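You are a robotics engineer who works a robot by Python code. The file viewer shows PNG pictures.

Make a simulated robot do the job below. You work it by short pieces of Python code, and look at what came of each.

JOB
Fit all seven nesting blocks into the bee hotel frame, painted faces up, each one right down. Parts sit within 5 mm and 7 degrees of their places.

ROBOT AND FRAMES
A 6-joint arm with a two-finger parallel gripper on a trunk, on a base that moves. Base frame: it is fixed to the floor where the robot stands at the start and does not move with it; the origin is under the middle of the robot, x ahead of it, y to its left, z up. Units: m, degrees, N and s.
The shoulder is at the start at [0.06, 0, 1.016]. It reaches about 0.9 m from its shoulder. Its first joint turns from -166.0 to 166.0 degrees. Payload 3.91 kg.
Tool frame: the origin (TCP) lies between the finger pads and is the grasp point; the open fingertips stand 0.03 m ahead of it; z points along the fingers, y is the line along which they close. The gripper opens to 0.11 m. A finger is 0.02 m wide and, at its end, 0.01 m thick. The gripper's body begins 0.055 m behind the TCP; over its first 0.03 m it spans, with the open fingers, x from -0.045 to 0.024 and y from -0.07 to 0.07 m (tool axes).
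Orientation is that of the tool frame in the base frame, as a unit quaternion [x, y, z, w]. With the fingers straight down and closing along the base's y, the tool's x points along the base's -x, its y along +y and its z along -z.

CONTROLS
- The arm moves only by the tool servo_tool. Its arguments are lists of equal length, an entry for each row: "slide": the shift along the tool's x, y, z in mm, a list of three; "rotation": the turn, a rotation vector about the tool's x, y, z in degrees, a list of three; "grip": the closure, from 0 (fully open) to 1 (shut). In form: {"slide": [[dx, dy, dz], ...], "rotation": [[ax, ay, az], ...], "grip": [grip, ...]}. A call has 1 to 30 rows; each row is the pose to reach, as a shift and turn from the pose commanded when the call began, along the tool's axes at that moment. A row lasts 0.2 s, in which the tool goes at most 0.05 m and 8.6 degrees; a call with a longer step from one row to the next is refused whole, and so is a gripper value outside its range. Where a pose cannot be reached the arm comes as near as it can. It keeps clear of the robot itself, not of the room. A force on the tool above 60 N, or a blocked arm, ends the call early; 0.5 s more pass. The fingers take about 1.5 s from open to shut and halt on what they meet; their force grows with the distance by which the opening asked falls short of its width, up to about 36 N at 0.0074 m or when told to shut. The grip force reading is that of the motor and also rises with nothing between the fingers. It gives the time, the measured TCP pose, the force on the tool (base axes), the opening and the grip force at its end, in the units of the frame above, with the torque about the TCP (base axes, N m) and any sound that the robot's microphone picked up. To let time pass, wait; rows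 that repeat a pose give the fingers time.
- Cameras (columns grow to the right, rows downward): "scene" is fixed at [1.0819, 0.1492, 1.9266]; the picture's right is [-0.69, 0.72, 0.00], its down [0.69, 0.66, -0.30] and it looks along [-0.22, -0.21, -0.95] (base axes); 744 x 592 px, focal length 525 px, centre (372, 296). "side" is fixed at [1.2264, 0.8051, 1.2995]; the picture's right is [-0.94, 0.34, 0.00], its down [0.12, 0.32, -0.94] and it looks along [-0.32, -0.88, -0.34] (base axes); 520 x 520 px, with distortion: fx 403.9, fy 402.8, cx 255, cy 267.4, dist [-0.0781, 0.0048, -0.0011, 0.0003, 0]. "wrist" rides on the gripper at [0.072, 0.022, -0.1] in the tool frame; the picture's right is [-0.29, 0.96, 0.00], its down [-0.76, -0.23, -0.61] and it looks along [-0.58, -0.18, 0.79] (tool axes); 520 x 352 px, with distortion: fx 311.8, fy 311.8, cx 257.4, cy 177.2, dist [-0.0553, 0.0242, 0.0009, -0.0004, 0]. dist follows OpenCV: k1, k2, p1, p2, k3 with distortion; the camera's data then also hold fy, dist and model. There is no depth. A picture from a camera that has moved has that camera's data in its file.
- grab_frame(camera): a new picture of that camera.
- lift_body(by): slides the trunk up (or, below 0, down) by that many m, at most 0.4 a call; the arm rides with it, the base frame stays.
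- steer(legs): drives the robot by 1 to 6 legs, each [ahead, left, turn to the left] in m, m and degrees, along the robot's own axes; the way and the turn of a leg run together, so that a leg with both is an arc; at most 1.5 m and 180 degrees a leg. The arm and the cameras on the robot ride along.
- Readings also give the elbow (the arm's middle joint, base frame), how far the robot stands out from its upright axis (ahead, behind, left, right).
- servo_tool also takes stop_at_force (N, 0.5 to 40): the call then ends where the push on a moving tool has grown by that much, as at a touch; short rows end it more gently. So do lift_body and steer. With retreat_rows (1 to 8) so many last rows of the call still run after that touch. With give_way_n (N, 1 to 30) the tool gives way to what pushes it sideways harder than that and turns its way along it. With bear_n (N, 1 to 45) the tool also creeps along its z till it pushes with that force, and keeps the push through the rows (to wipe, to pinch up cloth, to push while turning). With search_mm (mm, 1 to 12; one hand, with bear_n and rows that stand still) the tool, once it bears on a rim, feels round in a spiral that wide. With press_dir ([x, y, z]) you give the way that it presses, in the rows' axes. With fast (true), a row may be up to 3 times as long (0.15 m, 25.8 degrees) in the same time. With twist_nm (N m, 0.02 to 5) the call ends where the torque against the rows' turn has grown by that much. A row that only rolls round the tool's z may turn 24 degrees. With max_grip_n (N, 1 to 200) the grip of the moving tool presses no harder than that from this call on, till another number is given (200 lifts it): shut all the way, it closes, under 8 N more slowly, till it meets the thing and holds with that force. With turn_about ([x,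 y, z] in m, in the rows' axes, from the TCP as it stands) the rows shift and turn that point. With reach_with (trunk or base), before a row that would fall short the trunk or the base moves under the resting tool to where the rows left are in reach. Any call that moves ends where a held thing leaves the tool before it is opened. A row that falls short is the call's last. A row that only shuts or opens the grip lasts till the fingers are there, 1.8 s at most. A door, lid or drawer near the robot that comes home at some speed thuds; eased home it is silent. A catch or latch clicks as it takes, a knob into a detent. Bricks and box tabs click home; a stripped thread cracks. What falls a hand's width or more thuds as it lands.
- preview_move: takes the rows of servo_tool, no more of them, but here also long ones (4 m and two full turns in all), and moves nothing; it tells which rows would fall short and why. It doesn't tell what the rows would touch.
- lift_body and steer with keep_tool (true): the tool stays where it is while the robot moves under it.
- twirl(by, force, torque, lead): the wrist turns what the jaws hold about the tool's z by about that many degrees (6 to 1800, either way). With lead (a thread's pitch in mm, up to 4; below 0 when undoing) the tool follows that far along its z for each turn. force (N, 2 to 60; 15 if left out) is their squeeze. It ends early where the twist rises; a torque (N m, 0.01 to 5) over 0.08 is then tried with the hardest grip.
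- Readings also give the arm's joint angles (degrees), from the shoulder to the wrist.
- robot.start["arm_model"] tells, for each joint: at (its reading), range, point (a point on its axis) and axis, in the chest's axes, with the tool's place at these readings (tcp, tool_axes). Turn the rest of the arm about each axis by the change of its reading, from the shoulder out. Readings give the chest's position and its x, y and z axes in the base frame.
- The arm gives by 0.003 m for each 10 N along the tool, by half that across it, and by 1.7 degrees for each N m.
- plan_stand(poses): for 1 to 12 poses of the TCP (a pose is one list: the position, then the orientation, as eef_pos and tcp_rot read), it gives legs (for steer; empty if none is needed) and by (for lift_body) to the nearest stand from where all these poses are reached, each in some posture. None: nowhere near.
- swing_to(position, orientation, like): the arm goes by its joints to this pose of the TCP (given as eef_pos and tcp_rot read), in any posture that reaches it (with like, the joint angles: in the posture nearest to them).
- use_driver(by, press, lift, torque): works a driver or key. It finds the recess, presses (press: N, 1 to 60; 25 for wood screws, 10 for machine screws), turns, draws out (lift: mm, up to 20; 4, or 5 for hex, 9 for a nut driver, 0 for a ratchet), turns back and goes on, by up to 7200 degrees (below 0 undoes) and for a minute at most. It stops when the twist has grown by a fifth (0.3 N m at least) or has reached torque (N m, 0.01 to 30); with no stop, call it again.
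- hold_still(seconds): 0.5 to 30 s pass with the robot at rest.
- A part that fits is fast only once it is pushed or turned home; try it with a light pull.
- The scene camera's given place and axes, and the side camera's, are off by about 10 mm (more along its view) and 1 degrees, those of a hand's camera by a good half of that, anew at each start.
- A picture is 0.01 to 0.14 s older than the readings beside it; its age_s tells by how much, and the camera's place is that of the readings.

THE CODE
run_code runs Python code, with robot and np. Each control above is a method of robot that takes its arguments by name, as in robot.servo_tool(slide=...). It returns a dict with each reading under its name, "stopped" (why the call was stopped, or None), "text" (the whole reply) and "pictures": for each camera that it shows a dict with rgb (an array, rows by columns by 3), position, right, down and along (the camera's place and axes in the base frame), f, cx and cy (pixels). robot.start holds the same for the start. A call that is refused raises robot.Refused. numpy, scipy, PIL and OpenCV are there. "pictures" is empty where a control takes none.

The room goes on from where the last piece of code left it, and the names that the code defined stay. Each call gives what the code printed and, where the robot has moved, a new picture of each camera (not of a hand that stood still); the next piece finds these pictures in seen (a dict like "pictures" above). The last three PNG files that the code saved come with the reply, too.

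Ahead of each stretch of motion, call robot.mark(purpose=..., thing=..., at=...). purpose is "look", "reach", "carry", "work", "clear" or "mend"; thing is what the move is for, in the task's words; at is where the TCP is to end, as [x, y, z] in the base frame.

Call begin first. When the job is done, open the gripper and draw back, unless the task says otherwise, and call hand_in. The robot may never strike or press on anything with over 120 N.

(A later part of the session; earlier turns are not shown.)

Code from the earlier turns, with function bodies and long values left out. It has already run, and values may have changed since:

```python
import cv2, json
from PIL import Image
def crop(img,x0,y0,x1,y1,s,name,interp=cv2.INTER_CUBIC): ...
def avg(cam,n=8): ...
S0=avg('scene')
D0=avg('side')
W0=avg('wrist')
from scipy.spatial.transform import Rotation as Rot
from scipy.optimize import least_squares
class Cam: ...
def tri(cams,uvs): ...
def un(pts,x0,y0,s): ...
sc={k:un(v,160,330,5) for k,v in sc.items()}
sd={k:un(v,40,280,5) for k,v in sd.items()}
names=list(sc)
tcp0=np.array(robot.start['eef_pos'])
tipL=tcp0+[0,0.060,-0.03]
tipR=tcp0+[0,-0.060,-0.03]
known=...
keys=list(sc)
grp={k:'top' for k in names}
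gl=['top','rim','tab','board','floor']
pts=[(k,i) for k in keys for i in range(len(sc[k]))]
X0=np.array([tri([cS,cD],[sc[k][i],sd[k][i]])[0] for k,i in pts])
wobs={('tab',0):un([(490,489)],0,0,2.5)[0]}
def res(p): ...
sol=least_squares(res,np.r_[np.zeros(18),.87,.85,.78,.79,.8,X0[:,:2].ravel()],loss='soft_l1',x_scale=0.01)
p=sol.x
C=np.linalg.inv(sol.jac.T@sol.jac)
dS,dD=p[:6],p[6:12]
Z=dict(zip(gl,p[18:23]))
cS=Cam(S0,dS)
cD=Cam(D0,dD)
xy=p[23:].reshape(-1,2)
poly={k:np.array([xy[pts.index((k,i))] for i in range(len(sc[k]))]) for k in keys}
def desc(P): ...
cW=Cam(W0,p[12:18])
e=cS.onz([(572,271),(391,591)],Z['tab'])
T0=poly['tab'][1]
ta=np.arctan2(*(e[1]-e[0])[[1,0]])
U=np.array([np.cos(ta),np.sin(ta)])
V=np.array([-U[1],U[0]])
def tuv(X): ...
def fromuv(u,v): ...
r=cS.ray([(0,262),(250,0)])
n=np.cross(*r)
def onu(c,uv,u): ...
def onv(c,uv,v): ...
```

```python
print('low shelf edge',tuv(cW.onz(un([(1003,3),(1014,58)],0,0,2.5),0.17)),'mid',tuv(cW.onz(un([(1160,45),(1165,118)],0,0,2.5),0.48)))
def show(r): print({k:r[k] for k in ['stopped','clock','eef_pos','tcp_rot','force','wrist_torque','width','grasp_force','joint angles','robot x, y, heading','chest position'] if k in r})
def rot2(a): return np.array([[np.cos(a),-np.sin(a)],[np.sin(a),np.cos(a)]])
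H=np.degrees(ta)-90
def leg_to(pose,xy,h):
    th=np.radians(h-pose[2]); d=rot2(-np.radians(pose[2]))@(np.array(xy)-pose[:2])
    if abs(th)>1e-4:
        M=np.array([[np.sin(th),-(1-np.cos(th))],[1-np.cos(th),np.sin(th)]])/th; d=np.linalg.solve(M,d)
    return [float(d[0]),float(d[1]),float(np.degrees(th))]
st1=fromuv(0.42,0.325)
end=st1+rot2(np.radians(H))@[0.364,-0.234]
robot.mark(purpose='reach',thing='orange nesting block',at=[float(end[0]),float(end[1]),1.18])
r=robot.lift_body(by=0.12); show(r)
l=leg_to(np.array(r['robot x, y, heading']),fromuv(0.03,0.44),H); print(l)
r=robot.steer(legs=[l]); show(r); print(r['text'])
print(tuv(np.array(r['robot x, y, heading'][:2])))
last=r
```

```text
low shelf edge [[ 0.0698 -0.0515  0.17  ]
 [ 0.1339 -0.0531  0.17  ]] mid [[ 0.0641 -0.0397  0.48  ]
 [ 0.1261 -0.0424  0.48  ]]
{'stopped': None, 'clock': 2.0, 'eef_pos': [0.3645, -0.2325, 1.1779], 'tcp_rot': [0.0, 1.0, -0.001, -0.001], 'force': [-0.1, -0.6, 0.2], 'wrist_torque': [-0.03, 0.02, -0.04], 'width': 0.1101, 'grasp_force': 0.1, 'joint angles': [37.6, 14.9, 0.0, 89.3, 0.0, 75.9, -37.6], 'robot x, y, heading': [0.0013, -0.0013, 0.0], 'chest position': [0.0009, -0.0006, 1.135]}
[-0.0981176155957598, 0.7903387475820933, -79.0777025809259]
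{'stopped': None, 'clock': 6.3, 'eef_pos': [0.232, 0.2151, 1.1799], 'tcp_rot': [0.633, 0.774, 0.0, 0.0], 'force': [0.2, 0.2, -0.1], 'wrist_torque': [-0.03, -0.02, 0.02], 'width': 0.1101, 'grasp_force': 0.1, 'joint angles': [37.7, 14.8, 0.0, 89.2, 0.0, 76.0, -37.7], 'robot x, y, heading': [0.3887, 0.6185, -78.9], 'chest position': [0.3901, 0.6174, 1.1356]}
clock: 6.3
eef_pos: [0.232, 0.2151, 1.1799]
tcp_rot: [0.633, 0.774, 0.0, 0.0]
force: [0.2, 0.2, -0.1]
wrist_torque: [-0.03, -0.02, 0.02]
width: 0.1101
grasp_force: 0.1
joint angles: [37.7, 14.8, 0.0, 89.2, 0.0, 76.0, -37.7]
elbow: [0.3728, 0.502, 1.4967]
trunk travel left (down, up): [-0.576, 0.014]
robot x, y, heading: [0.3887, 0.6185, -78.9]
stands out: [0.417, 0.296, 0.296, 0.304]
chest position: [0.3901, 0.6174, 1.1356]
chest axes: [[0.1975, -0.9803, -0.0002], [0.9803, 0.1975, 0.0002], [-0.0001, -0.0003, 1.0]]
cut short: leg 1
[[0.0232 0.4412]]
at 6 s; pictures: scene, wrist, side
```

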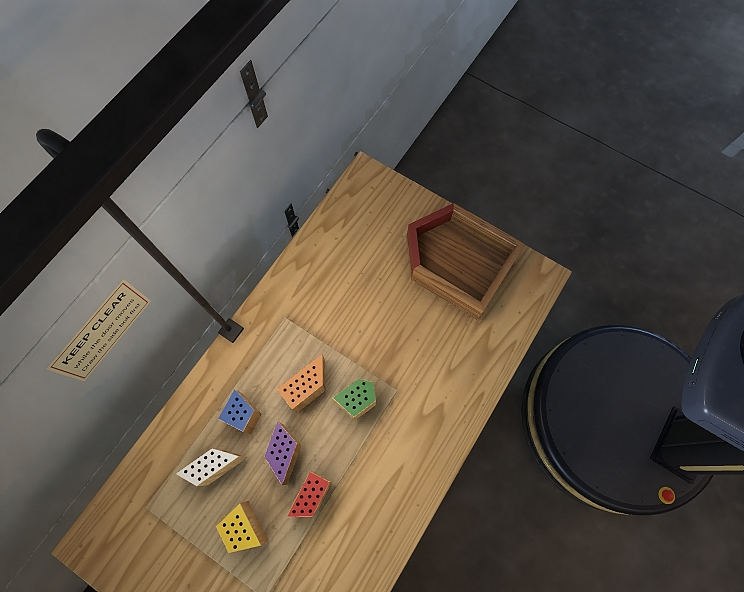

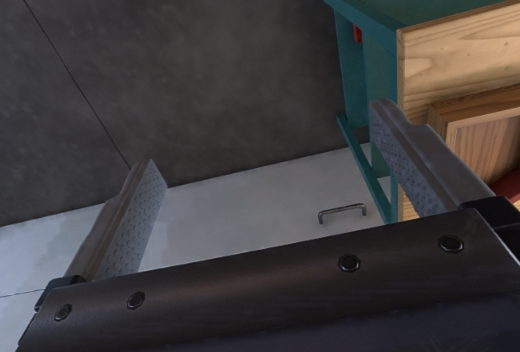

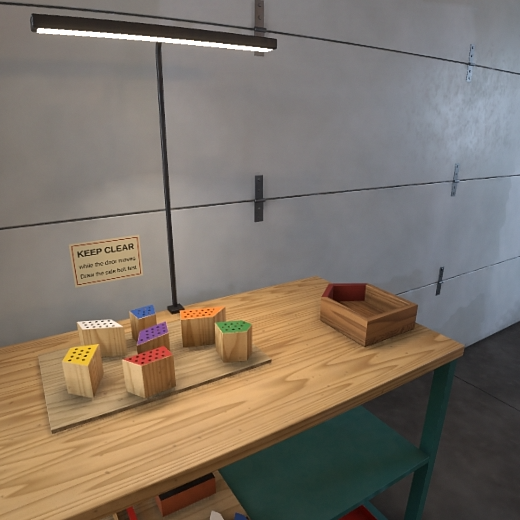

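```python
def snap(r,n=6):
    q=avg('wrist',n); q['eef']=np.array(r['eef_pos']); q['quat']=np.array(r['tcp_rot']); q['r']={k:v for k,v in r.items() if k not in('pictures','text')}
    c=Cam(q); Rt=Rot.from_quat(q['quat']).as_matrix()
    print('cam in tool',Rt.T@(c.t-q['eef']),Rot.from_matrix(Rt.T@c.R).as_rotvec(degrees=True))
    return q
W0['eef']=tcp0; W0['quat']=np.array(robot.start['tcp_rot']); W0['r']=robot.start
c=Cam(W0); Rt=Rot.from_quat(W0['quat']).as_matrix(); print(Rt.T@(c.t-tcp0),Rot.from_matrix(Rt.T@c.R).as_rotvec(degrees=True))
W1=snap(last)
def basepose(r):
    a=r['chest axes'][0]; return np.array([*r['chest position'][:2],np.degrees(np.arctan2(a[1],a[0]))])
l=leg_to(basepose(last),st1,H); print(l)
last=robot.steer(legs=[l]); print(last['text']); print(tuv(basepose(last)))
W2=snap(last)
crop(W2['rgb'],0,0,520,352,2.5,'b.png')
```

```text
[ 0.0716  0.0211 -0.1007] [-25.7752 -34.594  102.6379]
cam in tool [ 0.0707  0.0228 -0.0999] [-25.7072 -34.7304 102.6033]
[0.11649941991720843, 0.3951873014793886, -0.46853902402217784]
clock: 9.0
eef_pos: [0.6396, 0.1789, 1.1796]
tcp_rot: [0.639, 0.769, 0.0, 0.0]
force: [-0.6, 0.0, -0.5]
wrist_torque: [-0.04, -0.03, 0.01]
width: 0.1101
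grasp_force: 0.0
joint angles: [37.7, 14.8, 0.0, 89.2, 0.0, 76.0, -37.7]
elbow: [0.786, 0.4623, 1.4955]
trunk travel left (down, up): [-0.576, 0.014]
robot x, y, heading: [0.8025, 0.5833, -79.4]
stands out: [0.417, 0.296, 0.296, 0.304]
chest position: [0.8038, 0.578, 1.1361]
chest axes: [[0.1828, -0.9832, -0.0002], [0.9832, 0.1828, 0.0002], [-0.0002, -0.0002, 1.0]]
[[  0.4231   0.3228 -79.4676]]
cam in tool [ 0.0711  0.022  -0.0995] [-25.75   -34.6775 102.5634]
at 9 s; pictures: scene, wrist, side, b.png
```

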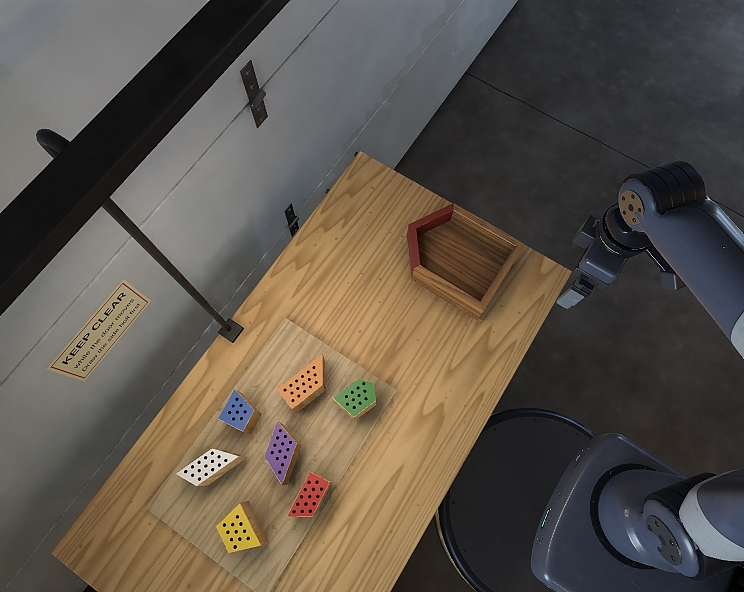

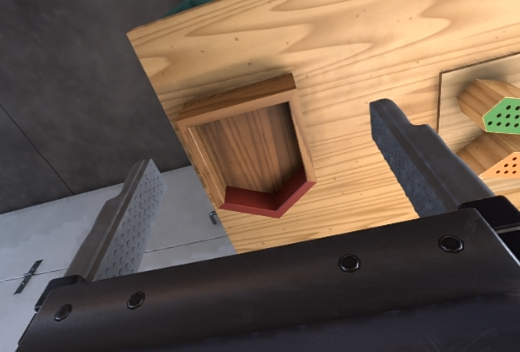

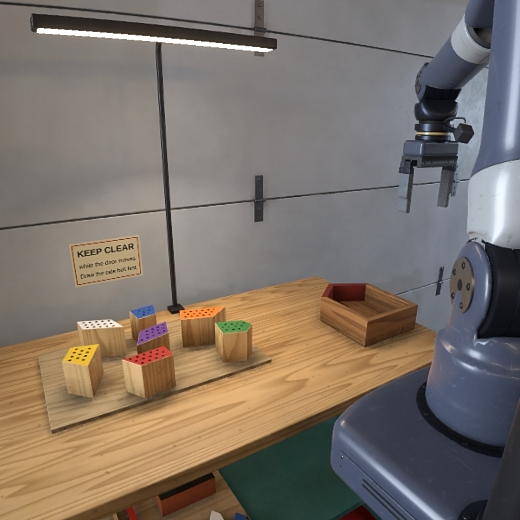

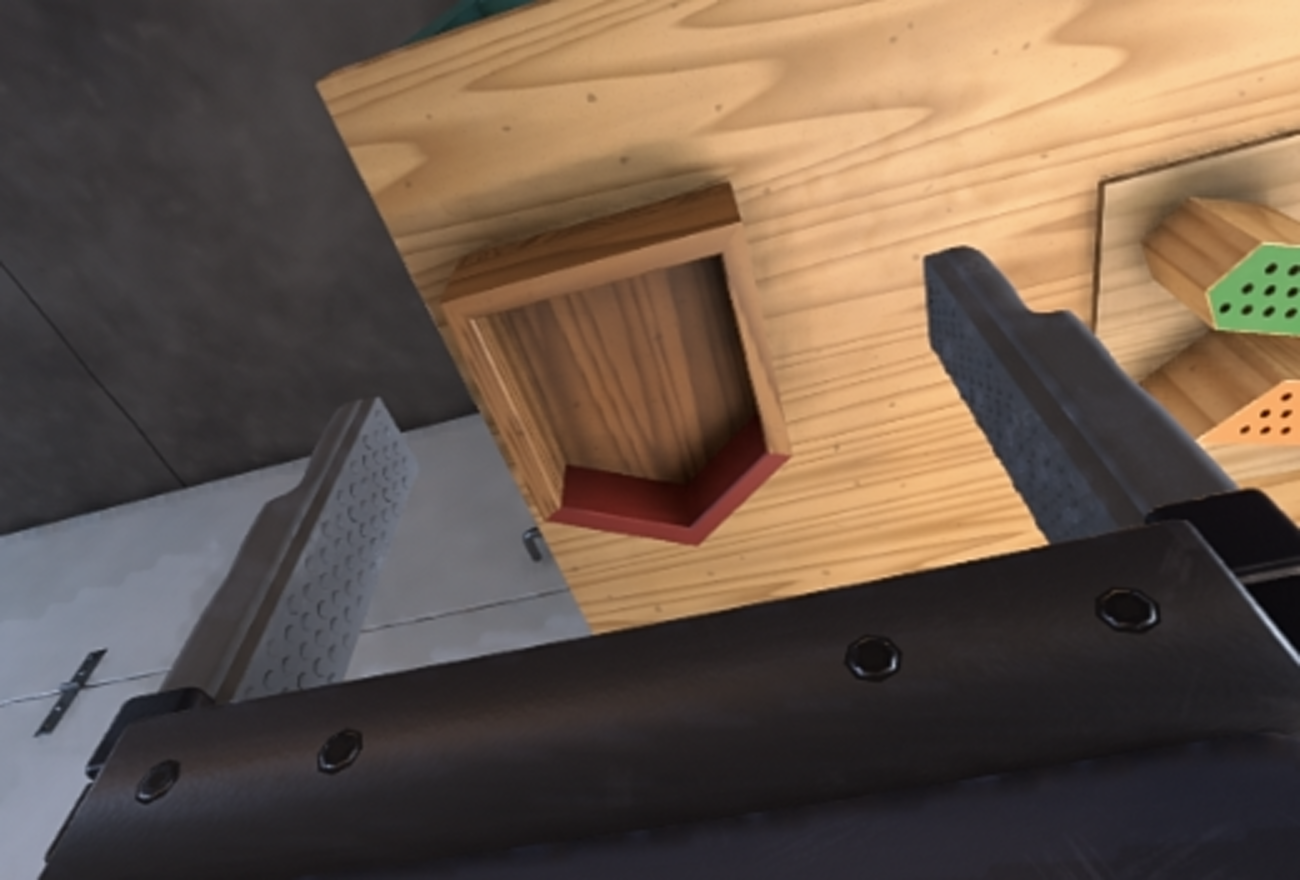

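```python
S2=avg('scene',3); D2=avg('side',3)
CAM_T=np.array([0.0715,0.022,-0.100])
def Rtool(psi):  # fingers down, tool -x points along base yaw psi (deg)
    return Rot.from_euler('z',psi,degrees=True)*Rot.from_quat([0,1,0,0])
def yaw_of(q):
    x=-Rot.from_quat(q).apply([1,0,0]); return np.degrees(np.arctan2(x[1],x[0]))
def wrap(a): return (a+180)%360-180
def centroid(P):
    Q=np.roll(P,-1,0); c=P[:,0]*Q[:,1]-P[:,1]*Q[:,0]; return ((P+Q)*c[:,None]).sum(0)/(3*c.sum())
def g_of(w): return float(np.clip(1-w/0.11,0,1))
state=dict(grip=0.0,psi=yaw_of(last['tcp_rot']))
def rows_for(P,PS,G,p0=None,R0=None):
    p0=np.array(last['eef_pos']) if p0 is None else p0
    R0=Rtool(yaw_of(last['tcp_rot'])) if R0 is None else R0
    return dict(slide=[(R0.inv().apply(np.array(p)-p0)*1000).tolist() for p in P],
                rotation=[(R0.inv()*Rtool(a)).as_rotvec(degrees=True).tolist() for a in PS],grip=[float(g) for g in G])
def prof(n,ramp=3):
    w=np.minimum(1,np.minimum(np.arange(1,n+1),np.arange(n,0,-1))/(ramp+0.5)); return np.cumsum(w)/w.sum()
def timed(path,vmax=0.046,wmax=8.2,ramp=3,nmin=3):
    # path: dense array [x,y,z,psi,grip] -> rows
    d=np.diff(path,axis=0); c=np.maximum(np.linalg.norm(d[:,:3],axis=1)/vmax,np.abs(d[:,3])/wmax)+1e-9
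    s=np.r_[0,np.cumsum(c)]
    n=nmin
    while np.max(np.diff(np.r_[0,prof(n,ramp)]))*s[-1]>1: n+=1
    q=prof(n,ramp)*s[-1]
    return np.array([np.interp(q,s,path[:,j]) for j in range(5)]).T
def cur():
    y=yaw_of(last['tcp_rot']); psi=state['psi']+wrap(y-state['psi'])
    return np.r_[last['eef_pos'],psi,state['grip']]
def run(rows,preview=False,p0=None,**kw):
    global last
    a=rows_for(rows[:,:3],rows[:,3],rows[:,4],p0)
    if preview: print(len(rows),'rows:',robot.preview_move(**a)['text']); return
    last=robot.servo_tool(**a,**kw); state['grip']=float(rows[-1,4]); state['psi']=float(rows[-1,3]); show(last)
    print('  aim',rows[-1],'yaw',round(yaw_of(last['tcp_rot']),2),[l for l in last['text'].split('\n') if l.split(':')[0] not in robot.start])
def line(goal,**kw):
    c=cur(); return timed(c+np.linspace(0,1,200)[:,None]*(np.array(goal)-c),**kw)
g=centroid(poly['orange']); goal=[*g,0.975,-187.1,g_of(0.08)]
rows=line(goal); run(rows,preview=True)
robot.mark(purpose='reach',thing='orange nesting block',at=[float(g[0]),float(g[1]),0.895])
run(rows)
W3=snap(last); S3=avg('scene',3); D3=avg('side',3)
crop(W3['rgb'],0,0,520,352,2.5,'b.png')
```

```text
16 rows: every row is in reach
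{'stopped': None, 'clock': 13.5, 'eef_pos': [1.0535, -0.0619, 0.9764], 'tcp_rot': [0.998, -0.063, -0.002, 0.0], 'force': [-0.4, -0.2, -0.5], 'wrist_torque': [0.0, 0.0, -0.02], 'width': 0.0806, 'grasp_force': 0.1, 'joint angles': [-11.8, 65.3, 0.0, 42.8, -0.2, 71.8, 119.6], 'robot x, y, heading': [0.8024, 0.5833, -79.4], 'chest position': [0.8032, 0.578, 1.1368]}
  aim [   1.0532   -0.0601    0.975  -187.1       0.2727] yaw 172.78 ["joints allow a turn about the tool's z of: [50.0, -290.0]"]
cam in tool [ 0.0723  0.0237 -0.0999] [-25.791  -34.5448 102.544 ]
at 14 s; pictures: scene, wrist, side, b.png
```

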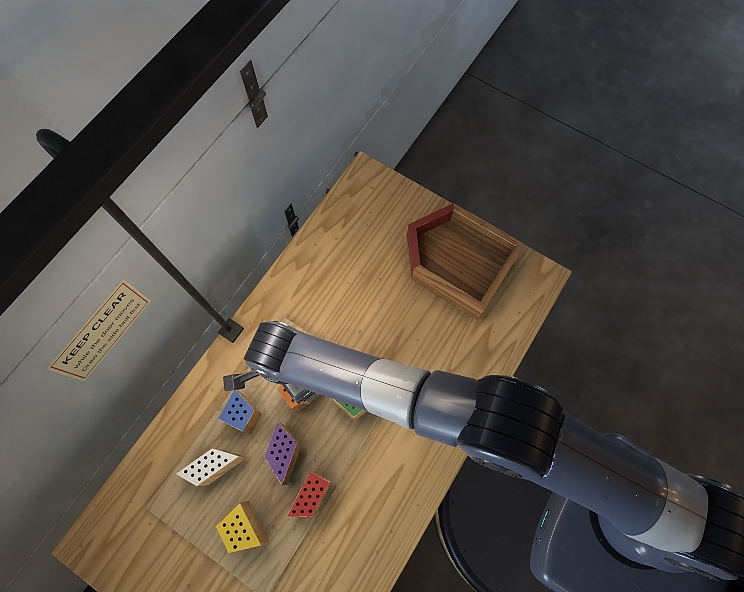

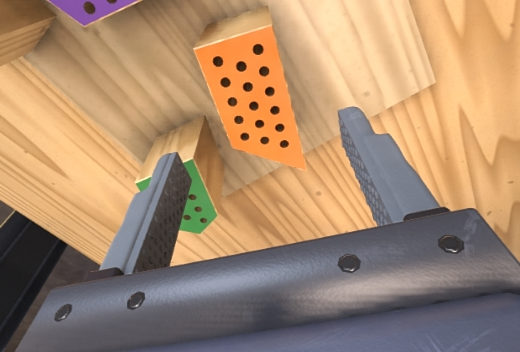

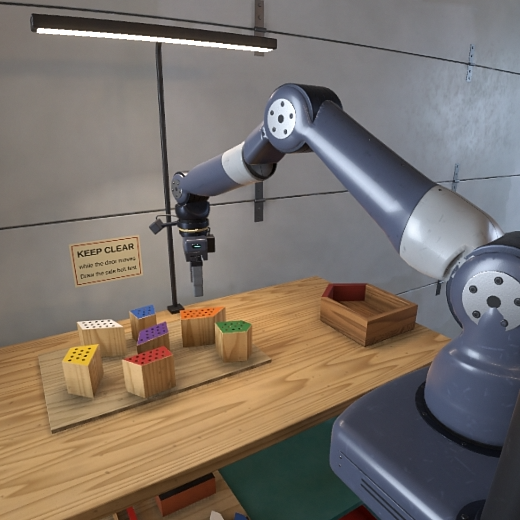

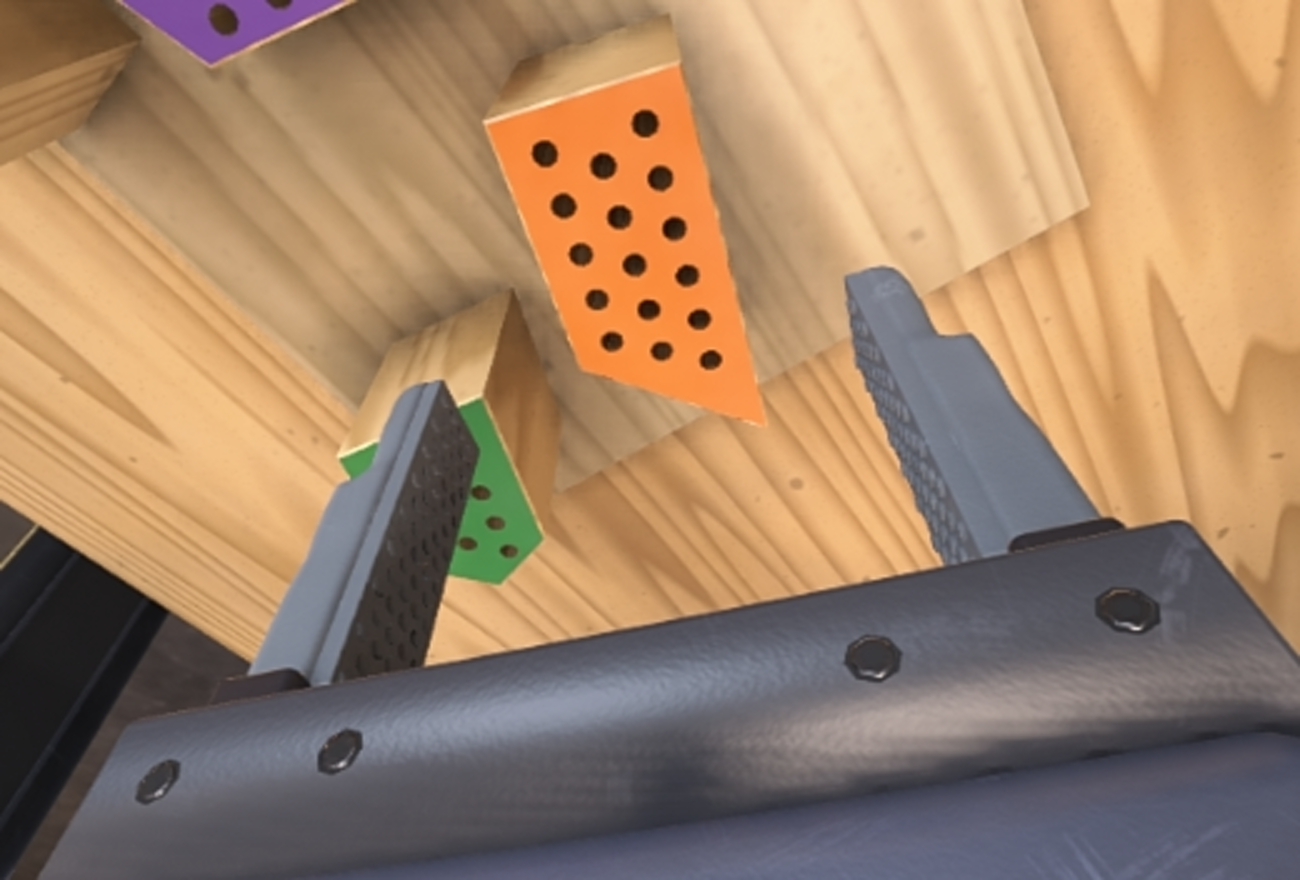

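```python
from scipy import ndimage as ndi
AM=robot.start['arm_model']
def fk(r,chest=None):
    T=np.eye(4)
    for a0,pt,ax,q in zip(AM['at'],AM['point'],AM['axis'],r['joint angles']):
        if np.linalg.norm(ax)<.5: continue
        R=Rot.from_rotvec(np.array(ax)/np.linalg.norm(ax)*np.radians(q-a0)).as_matrix(); M=np.eye(4); M[:3,:3]=R; M[:3,3]=pt-R@pt; T=T@M
    A=np.array(r['chest axes']).T; c=np.array(r['chest position']) if chest is None else chest
    return c+A@(T[:3,:3]@AM['tcp']+T[:3,3]), A@T[:3,:3]@np.array(AM['tool_axes']).T
RC=Rot.from_rotvec([-25.755,-34.637,102.587],degrees=True).as_matrix()
def camtcp(q):
    c=Cam(q); Rt=c.R@RC.T; return c.t-Rt@np.array([0.072,0.022,-0.1]),Rt
for q in (W0,W1,W2,W3): print(q['eef'],camtcp(q)[0],fk(q['r'])[0],camtcp(q)[1][:,2],fk(q['r'])[1][:,2])
def gray(q): return q['f32']@np.array([.299,.587,.114],np.float32)
def ortho(q,cam,c,z,half,res=0.0004,ang=0):
    n=int(2*half/res); g=(np.arange(n)-(n-1)/2)*res; a,b=np.meshgrid(g,-g)
    XY=np.c_[a.ravel(),b.ravel()]@rot2(ang).T+c
    uv=cam.proj(np.c_[XY,np.full(len(XY),z)]).astype(np.float32).reshape(n,n,2)
    return cv2.remap(q['f32'],uv[...,0],uv[...,1],cv2.INTER_CUBIC),XY.reshape(n,n,2)
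def inside(P,XY):
    e=np.roll(P,-1,0)-P; nrm=np.c_[e[:,1],-e[:,0]]/np.linalg.norm(e,axis=1)[:,None]  # inward for clockwise
    return np.min([(XY-a)@n for a,n in zip(P,nrm)],0)
def refine_hole(q,cam,xy,z,it=6):
    for i in range(it):
        im,XY=ortho(q,cam,xy,z,0.008,0.0004); g=im@np.array([.299,.587,.114]); r=np.linalg.norm(XY-xy,axis=2)
        ring=g[(r>0.0060)&(r<0.0075)]; bg=np.median(ring); lo=np.percentile(g[r<0.006],5)
        w=np.clip(((bg-g)/(bg-lo+1e-6)-0.25)/0.5,0,1)*(r<0.0062)
        if w.sum()<1: return None
        xy=(XY*w[...,None]).sum((0,1))/w.sum()
    rad=np.sqrt(w.sum()/np.pi)*0.4
    return xy,cam.proj([*xy,z])[0],rad,ring.std()/(bg-lo+1e-6)
holes={};hS={}
for k in names:
    im,XY=ortho(S0,cS,poly[k].mean(0),Z['top'],0.07,0.0005); g=ndi.gaussian_filter(im.max(2),3)
    m=(g==ndi.minimum_filter(g,15))&(inside(poly[k],XY)>0.004)&(g<90)
    hs=[refine_hole(S0,cS,x,Z['top']) for x in XY[m]]
    holes[k]=np.array([h[0] for h in hs]); hS[k]=np.array([h[1] for h in hs])
    D=np.linalg.norm(holes[k][:,None]-holes[k],axis=2); d=D[(D>0.005)&(D<0.02)]
    print(k,len(hs),d.mean(),d.std(),np.mean([h[2] for h in hs]),np.min(np.linalg.norm(holes[k]-centroid(poly[k]),axis=1)))
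def tiles(items,s,name,gam=0.7):
    ts=[cv2.resize(np.clip(255*(q['f32'][y:y+h,x:x+w]/255)**gam,0,255).astype(np.uint8),None,fx=s,fy=s,interpolation=cv2.INTER_CUBIC) for q,x,y,w,h in items]
    Image.fromarray(np.vstack([np.hstack(ts[i:i+2]) for i in range(0,len(ts),2)])).save(name)
tiles([(W0,120,145,60,60),(W2,355,90,60,60),(W3,145,140,60,60),(W3,320,100,60,60)],10,'a.png')
tiles([(D2,395,170,60,60),(D3,168,255,60,60),(S2,545,260,60,60),(D0,370,180,60,60)],10,'b.png')
crop(W2['rgb'],165,65,325,225,8,'c.png')
```

```text
[ 0.3641 -0.2344  1.0601] [ 0.3645 -0.2352  1.0608] [ 0.3624 -0.2349  1.0612] [-0.0002 -0.0011 -1.    ] [ 0.     -0.0001 -1.    ]
[0.232  0.2151 1.1799] [0.2328 0.2139 1.1799] [0.2322 0.2158 1.18  ] [-0.0012 -0.0005 -1.    ] [ 0.0001 -0.0001 -1.    ]
[0.6396 0.1789 1.1796] [0.6397 0.1779 1.1791] [0.6398 0.1788 1.1805] [-0.0005 -0.0004 -1.    ] [ 0.0002 -0.0002 -1.    ]
[ 1.0535 -0.0619  0.9764] [ 1.0535 -0.0638  0.9762] [ 1.0521 -0.0623  0.9777] [-0.0037 -0.0008 -1.    ] [-0.0034 -0.0022 -1.    ]
orange 16 0.014611513624917648 0.0003975029094911085 2.786020831278868 0.0010068649859624158
green 11 0.014587222187927237 0.00044741914462580743 2.8756230373814806 0.004624267542220901
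blue 8 0.014649320762329667 0.00041649377255678594 2.894344025649052 0.0010931525791712466
purple 13 0.014583440291841153 0.0004241912269388444 2.8930251727541 0.001571663727897909
white 15 0.014649334839966036 0.0004132569836580027 2.830020228574596 0.0011691774184393827
red 14 0.014598412426072052 0.00040234543236725005 2.913381230149786 0.0004256798325044054
yellow 11 0.014626481063676876 0.0004092727658565852 2.9090110454628846 0.002854661585215805
at 14 s; pictures: a.png, b.png, c.png
```

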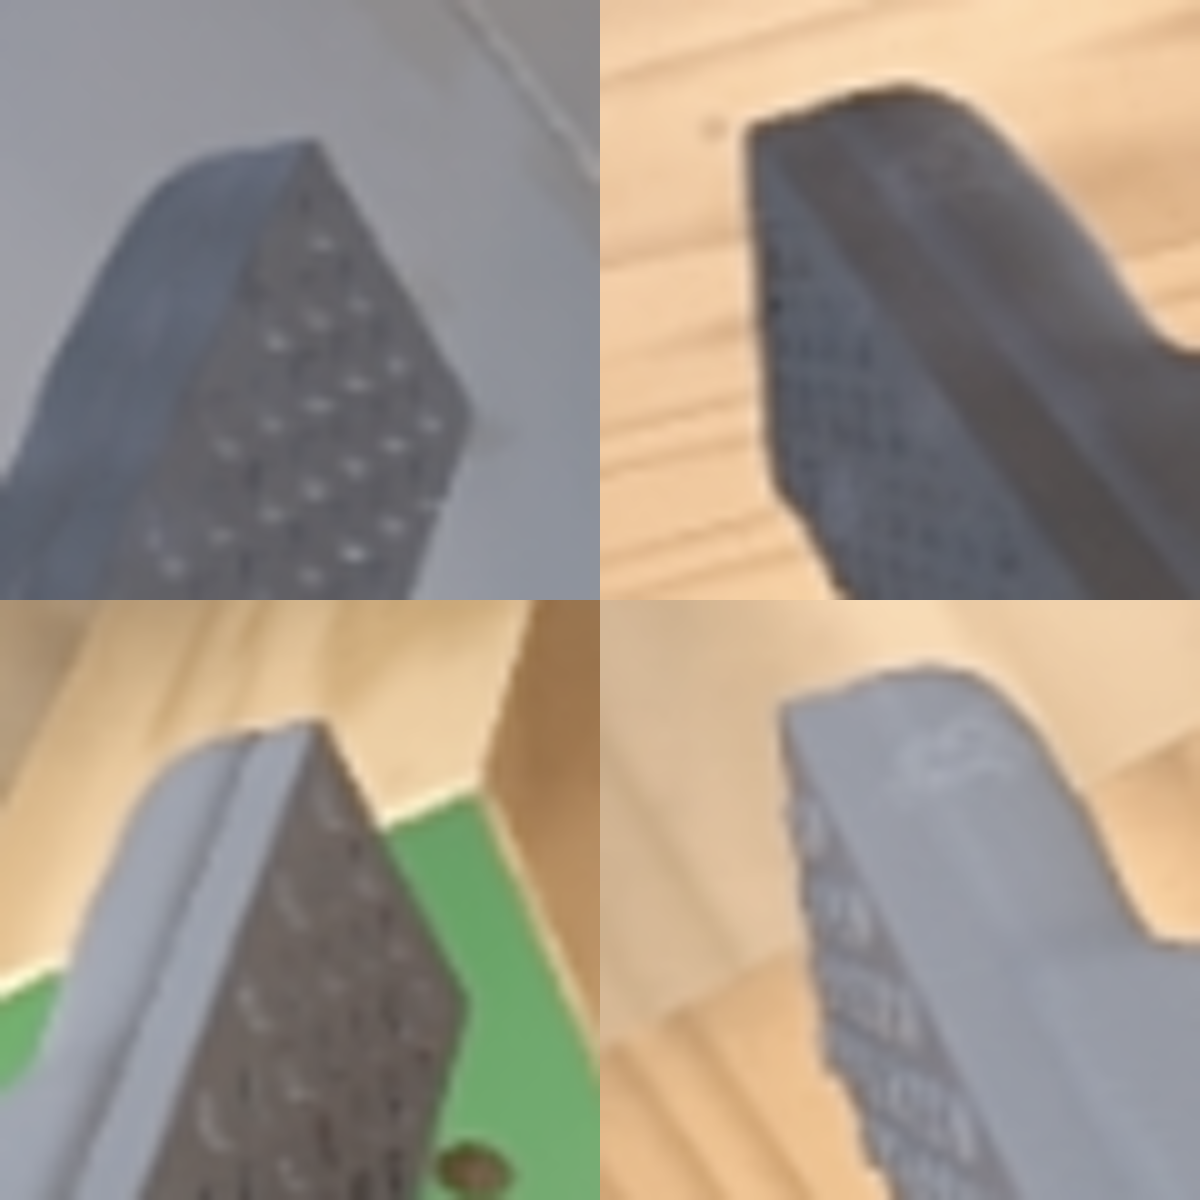

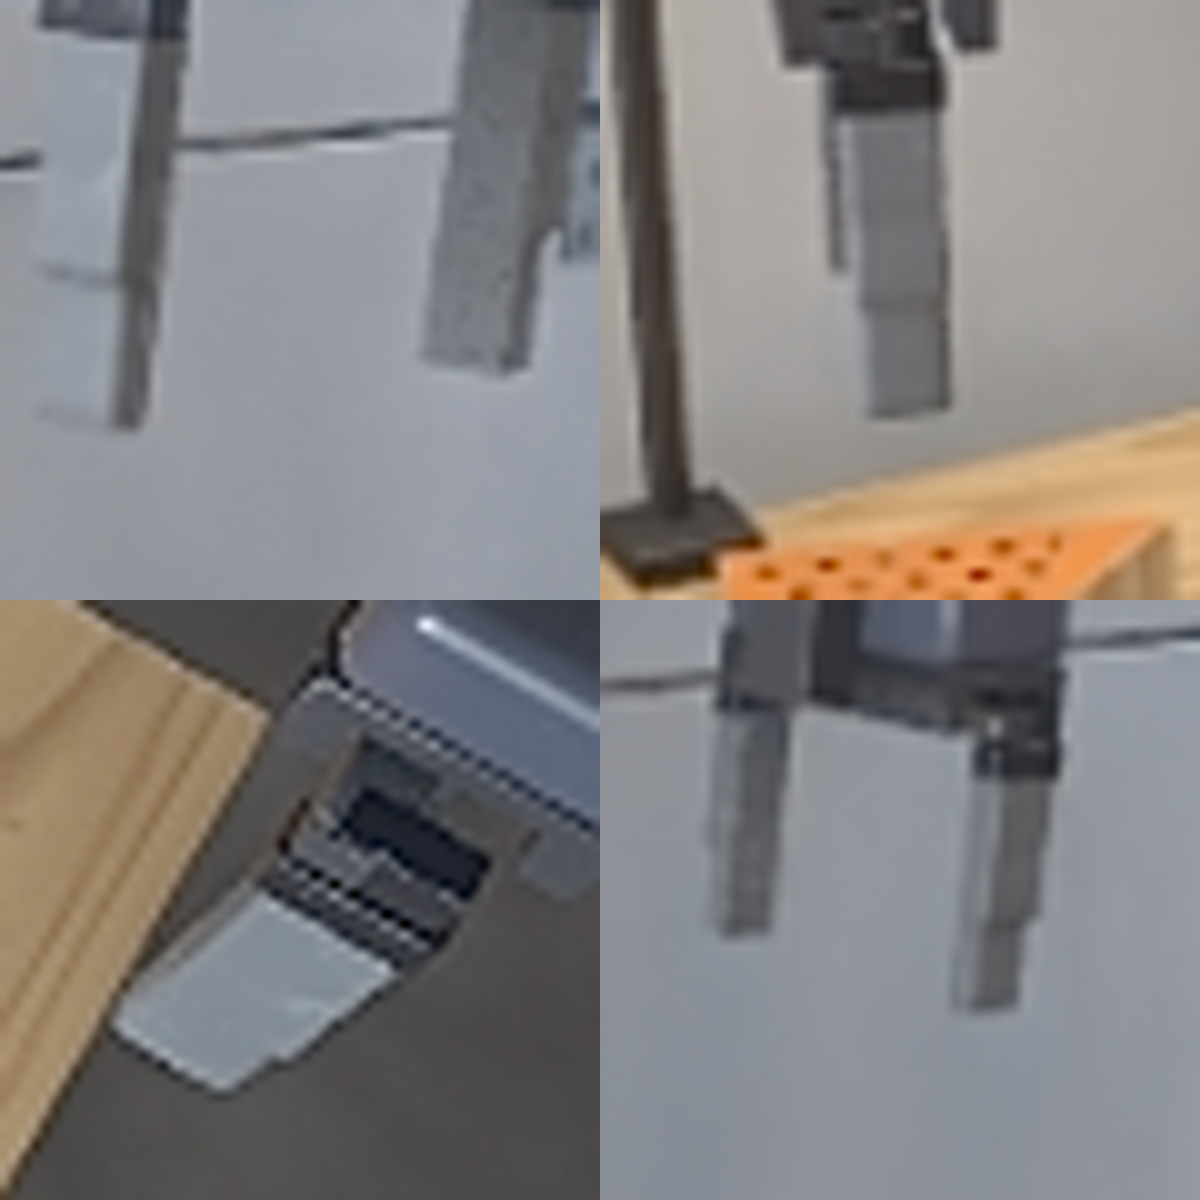

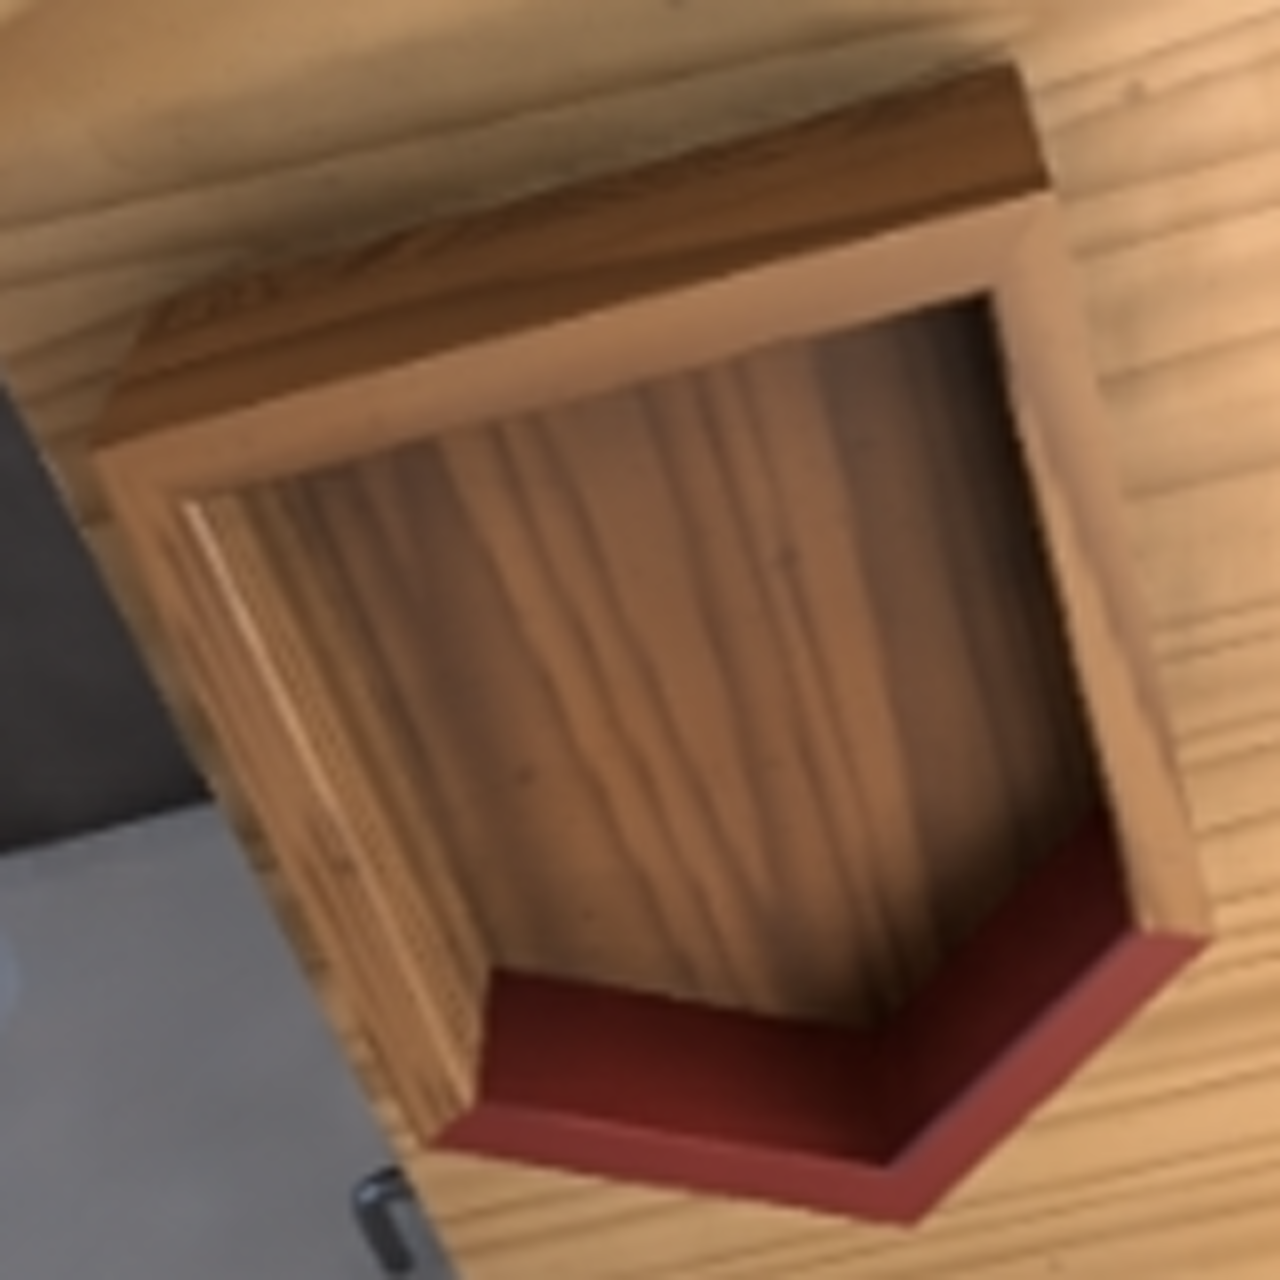

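```python
def toolpose(q):
    a,Ra=camtcp(q); b,Rb=fk(q['r']); Rq=Rot.from_quat(q['quat'])
    return (a+b+q['eef'])/3, Rot.concatenate([Rot.from_matrix(Ra),Rot.from_matrix(Rb),Rq]).mean().as_matrix()
WV={}
def addview(n,q): q['tp']=toolpose(q); WV[n]=q
for n,q in dict(W0=W0,W1=W1,W2=W2,W3=W3).items(): addview(n,q)
import copy
_c0=Cam(W0)
def tpose(q,dv=None):
    t,R=q['tp']
    if dv is not None: t=t+dv[:3]; R=Rot.from_rotvec(dv[3:]).as_matrix()@R
    return t,R
def wcam(tp,dW):
    t,R=tp; c=copy.copy(_c0); c.t=t+R@(np.array([0.072,0.022,-0.1])+dW[:3]); c.R=R@RC@Rot.from_rotvec(dW[3:6]).as_matrix(); return c
PT={}; OBS=[]; TOBS=[]   # OBS: view, point, zgroup, uv, sigma
for k in keys:
    for i in range(len(sc[k])):
        pn={'fbot':('fo',i+3),'ffloor':('fi',1)}.get(k,(k,i))
        PT.setdefault(pn,poly[k][i].copy())
        s=0.5 if k in names else 0.7
        OBS+= [('S',pn,grp[k],sc[k][i],s),('D',pn,grp[k],sd[k][i],s)]
for k in names:
    for i,h in enumerate(holes[k]): PT[(k,'h',i)]=h.copy(); OBS.append(('S',(k,'h',i),'top',hS[k][i],0.15))
def addobs(v,items,x0,y0,s,sig):
    for pn,zg,uv in items: OBS.append((v,pn,zg,un([uv],x0,y0,s)[0],sig))
addobs('W2',[(('fo',0),'rim',(915,1228)),(('fo',1),'rim',(422,1144)),(('fo',2),'rim',(88,450)),(('fo',3),'rim',(1054,186)),(('fo',4),'rim',(1216,938)),
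  (('fi',0),'rim',(888,1167)),(('fi',1),'rim',(474,1101)),(('fi',2),'rim',(190,500)),(('fi',3),'rim',(993,289)),(('fi',4),'rim',(1136,925)),
  (('fi',1),'floor',(493,966)),(('fi',0),'floor',(880,1028)),(('fo',3),'tab',(1015,60))],165,65,8,0.6)
PT[('board',1)]=cS.onz([(286,317)],Z['board'])[0,:2]
addobs('W2',[(('tab',1),'tab',(317,84)),(('board',0),'board',(1104,183))],0,0,2.5,0.8)
addobs('W0',[(('tab',0),'tab',(490,489))],0,0,2.5,0.8)
addobs('W1',[(('tab',1),'tab',(403,33))],0,0,1,1.5)
addobs('W3',[(('orange',0),'top',(767,428)),(('orange',1),'top',(579,371)),(('orange',2),'top',(484,121)),(('orange',3),'top',(681,62)),(('orange',2),'board',(519,62)),(('orange',3),'board',(669,15)),(('purple',0),'top',(212,67)),(('green',4),'top',(485,396)),(('green',3),'top',(337,457)),(('green',0),'top',(545,538)),(('green',1),'top',(500,585)),(('green',4),'board',(513,289))],0,0,2.5,0.7)
I3=(np.zeros(3),np.eye(3))
fo=[((1,-1,.1101),un([(316,137)],120,145,10)[0]),((-1,-1,.1101),un([(475,410)],120,145,10)[0]),((1,1,.1101),un([(145,126)],355,90,10)[0]),((-1,1,.1101),un([(172,488)],355,90,10)[0]),
    ((1,-1,.0806),un([(323,116)],145,140,10)[0]),((-1,-1,.0806),un([(470,398)],145,140,10)[0]),((1,1,.0806),un([(178,106)],320,100,10)[0]),((-1,1,.0806),un([(226,462)],320,100,10)[0])]
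c=wcam(I3,np.zeros(6))
for (a,b,w),uv in fo: print(c.proj([a*.01,b*w/2,.03])[0],uv)
# fingertips in fixed cameras (centre of tip end)
TOBS=[('S','W0',[-.01,.060,.03],known[0][2],1.),('S','W0',[-.01,-.060,.03],known[1][2],1.),('D','W0',[0,.060,.03],known[2][2],.7),('D','W0',[0,-.060,.03],known[3][2],.7),
      ('D','W2',[0,.0615,.03],un([(80,424)],395,170,10)[0],.7),('D','W2',[0,-.055,.03],un([(461,368)],395,170,10)[0],.7),('D','W3',[0,-.0468,.03],un([(308,415)],168,255,10)[0],.5),('S','W2',[0,.0625,.029],un([(167,463)],545,260,10)[0],1.)]
BA=dict(dS=dS,dD=dD,dW=np.zeros(6),fg=np.zeros(3),dv={})
def solveBA(verbose=True):
    global cS,cD
    vs=list(WV); pn=list(PT); pi={n:i for i,n in enumerate(pn)}; zl=list(Z)
    byv={}
    for o in OBS: byv.setdefault(o[0],[]).append(o)
    arr={v:(np.array([pi[o[1]] for o in l]),np.array([zl.index(o[2]) for o in l]),np.array([o[3] for o in l]),np.array([o[4] for o in l])) for v,l in byv.items()}
    n0=21+len(zl); n1=n0+6*len(vs)
    def unpack(p):
        tp={v:tpose(WV[v],p[n0+6*i:n0+6*i+6]) for i,v in enumerate(vs)}
        cs={v:wcam(tp[v],p[12:18]) for v in vs}; cs['S']=Cam(S0,p[:6]); cs['D']=Cam(D0,p[6:12]); return tp,cs
    def f(p,parts=False):
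        tp,cs=unpack(p); z=p[21:n0]; xy=p[n1:].reshape(-1,2); r={}
        for v,(a,b,uv,s) in arr.items(): r[v]=((cs[v].proj(np.c_[xy[a],z[b]])-uv)/s[:,None]).ravel()
        r['tips']=np.concatenate([(cs[c].proj(tp[v][0]+tp[v][1]@(np.array(X)+[0,0,p[20]]))[0]-uv)/s for c,v,X,uv,s in TOBS])
        r['fing']=((wcam(I3,p[12:18]).proj([[a*(.01+p[18]),b*(w/2+p[19]),.03+p[20]] for (a,b,w),uv in fo])-[uv for _,uv in fo])/0.5).ravel()
        sg=np.array([.006,.006,.012,.01,.01,.01])
        r['prior']=np.r_[p[:6]/sg,p[6:12]/sg,p[12:15]/.004,p[15:18]/.007,p[18:21]/[.0005,.0005,.0007]]
        r['pose']=(p[n0:n1].reshape(-1,6)/[.0006,.0006,.0006,.001,.001,.001]).ravel()
        return r if parts else np.concatenate(list(r.values()))
    p0=np.r_[BA['dS'],BA['dD'],BA['dW'],BA['fg'],[Z[k] for k in zl],np.concatenate([BA['dv'].get(v,np.zeros(6)) for v in vs]),np.array([PT[n] for n in pn]).ravel()]
    s=least_squares(f,p0,loss='soft_l1',f_scale=1.5,x_scale=0.003,max_nfev=25); p=s.x
    sdv=np.sqrt(np.diag(np.linalg.pinv(s.jac.T@s.jac)))
    BA.update(dS=p[:6],dD=p[6:12],dW=p[12:18],fg=p[18:21],dv={v:p[n0+6*i:n0+6*i+6] for i,v in enumerate(vs)})
    Z.update(dict(zip(zl,map(float,p[21:n0])))); PT.update(dict(zip(pn,p[n1:].reshape(-1,2))))
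    BA['tp'],BA['cam']=unpack(p); cS=BA['cam']['S']; cD=BA['cam']['D']
    for k in names+['fi','fo','tab']: poly[k]=np.array([PT[(k,i)] for i in range(len(sc[k]))])
    if verbose:
        print('dS',p[:6],'\ndD',p[6:12],'\ndW',p[12:18],'+-',sdv[12:18],'\nfg',p[18:21]); print({k:round(v,4) for k,v in Z.items()},sdv[21:n0])
        print({k:round(float(np.sqrt(np.mean(v**2))),2) for k,v in f(p,True).items()})
        for v in vs: print(v,BA['dv'][v])
del PT[('board',1)]
solveBA()
def addholes(v,k,sig=0.25,zg='top',tag=None,thr=0.12):
    n=0; q=WV[v]; c=BA['cam'][v]
    for i in range(len(holes[k])):
        pn=(tag or k,'h',i); uv=c.proj([*PT[pn],Z[zg]])[0]
        if not(8<uv[0]<512 and 8<uv[1]<344): continue
        h=refine_hole(q,c,PT[pn],Z[zg])
        if h and np.linalg.norm(h[0]-PT[pn])<0.005 and 2.4<h[2]<4.2 and h[3]<thr: OBS.append((v,pn,zg,h[1],sig)); n+=1
    print(v,k,n,'holes')
addholes('W3','orange');addholes('W3','green');addholes('W2','green');addholes('W2','orange')
solveBA()
for k in names+['fi','fo']: print(k,*desc(poly[k]))
```

```text
[144.2981 149.1066] [151.15 158.25]
[162.9692 179.7144] [167.05 185.55]
[371.5849  86.506 ] [369.05 102.15]
[375.0759 125.901 ] [371.75 138.35]
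[171.2206 141.4965] [176.85 151.15]
[188.3758 173.1968] [191.55 179.35]
[337.8253  95.5775] [337.35 110.15]
[343.8496 133.7405] [342.15 145.75]
dS [ 0.0022 -0.0011  0.017   0.0142  0.0035 -0.0078] 
dD [ 0.0046 -0.0032  0.0021  0.0154  0.0011  0.0021] 
dW [ 0.0087 -0.0006 -0.0045  0.0031  0.0138 -0.0106] +- [0.0006 0.0004 0.0011 0.0024 0.0024 0.0018] 
fg [-0.0002  0.0006  0.0001]
{'top': 0.8836, 'rim': 0.8701, 'tab': 0.801, 'board': 0.8097, 'floor': 0.8215} [0.0012 0.0014 0.0017 0.0018 0.0019]
{'S': 3.4, 'D': 2.39, 'W2': 0.4, 'W0': 0.25, 'W1': 1.0, 'W3': 0.7, 'tips': 0.45, 'fing': 0.89, 'prior': 1.03, 'pose': 0.27}
W0 [ 0.0002 -0.      0.0001  0.     -0.0001  0.0001]
W1 [ 0.0002 -0.0001  0.0001 -0.0001 -0.0002 -0.    ]
W2 [-0.0003  0.0003  0.0002  0.      0.0001 -0.0001]
W3 [ 0.0001 -0.0002 -0.0005 -0.0003 -0.0002 -0.0001]
W3 orange 16 holes
W3 green 1 holes
W2 green 6 holes
W2 orange 3 holes
dS [ 0.0021 -0.0007  0.0179  0.0144  0.0039 -0.0075] 
dD [ 0.0046 -0.003   0.0027  0.0155  0.0013  0.0018] 
dW [ 0.0085 -0.0008 -0.0044  0.0037  0.0147 -0.0111] +- [0.0005 0.0003 0.001  0.0021 0.0017 0.0015] 
fg [-0.0002  0.0005  0.0001]
{'top': 0.8835, 'rim': 0.8704, 'tab': 0.8012, 'board': 0.8095, 'floor': 0.8218} [0.0011 0.0012 0.0016 0.0017 0.0018]
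{'S': 3.4, 'D': 2.39, 'W2': 0.34, 'W0': 0.29, 'W1': 1.05, 'W3': 0.47, 'tips': 0.53, 'fing': 0.87, 'prior': 1.04, 'pose': 0.27}
W0 [ 0.0002  0.0001  0.0001  0.     -0.0001  0.0001]
W1 [ 0.0002 -0.0001  0.0001 -0.0001 -0.0002 -0.    ]
W2 [-0.0003  0.0003  0.0001  0.0001  0.0003 -0.0003]
W3 [ 0.     -0.0002 -0.0003 -0.0004 -0.0001  0.0002]
orange c [ 1.0492 -0.0577] L [ 61.8  74.1  49.7 109.9] ang [ 54.3 125.3  90.1  90.3] dir [ 47.1  -7.6 -97.5 172.8] A -4601
green c [0.9897 0.0348] L [29.4 35.9 52.1 55.5 61.8] ang [128.5 113.9 117.1 102.3  78.2] dir [118.6  52.6 -10.4 -88.1 170.2] A -3591
blue c [ 1.1744 -0.1091] L [57.4 43.2 54.2 61.4] ang [ 70.3 109.9  88.6  91.2] dir [  89.4   19.3  -72.1 -160.9] A -2831
purple c [1.1669 0.0158] L [ 2.3 76.4 60.5 62.7] ang [116.5 111.8  54.   77.7] dir [ 94.2  26.1 -99.9 157.8] A -1935
white c [ 1.2798 -0.0773] L [52.6 89.6 45.9 77.7] ang [127.9  51.8 116.7  63.5] dir [118.  -10.2 -73.5 170. ] A -3449
red c [1.1823 0.0997] L [41.2 65.7 46.3 86.9] ang [ 89.8  90.2 117.   63. ] dir [ 107.5   17.8  -45.2 -162.3] A -3146
yellow c [1.3147 0.0479] L [81.1 57.7 50.1 56.5] ang [ 77.5  71.  109.7 101.8] dir [  75.5  -33.5 -103.9  178. ] A -3593
fi c [ 0.6198 -0.0323] L [ 95.1 155.9 152.2 147.8  84.8] ang [113.2 118.7  89.4  89.8 128.9] dir [ 162.2  100.9   10.3  -79.9 -131. ] A -26668
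fo c [ 0.6203 -0.0338] L [114.3 179.1 180.9 170.9 103.4] ang [112.5 119.   90.3  89.7 128.6] dir [ 161.5  100.4   10.7  -79.6 -131. ] A -37118
at 14 s; pictures: none, as the robot has not moved
```

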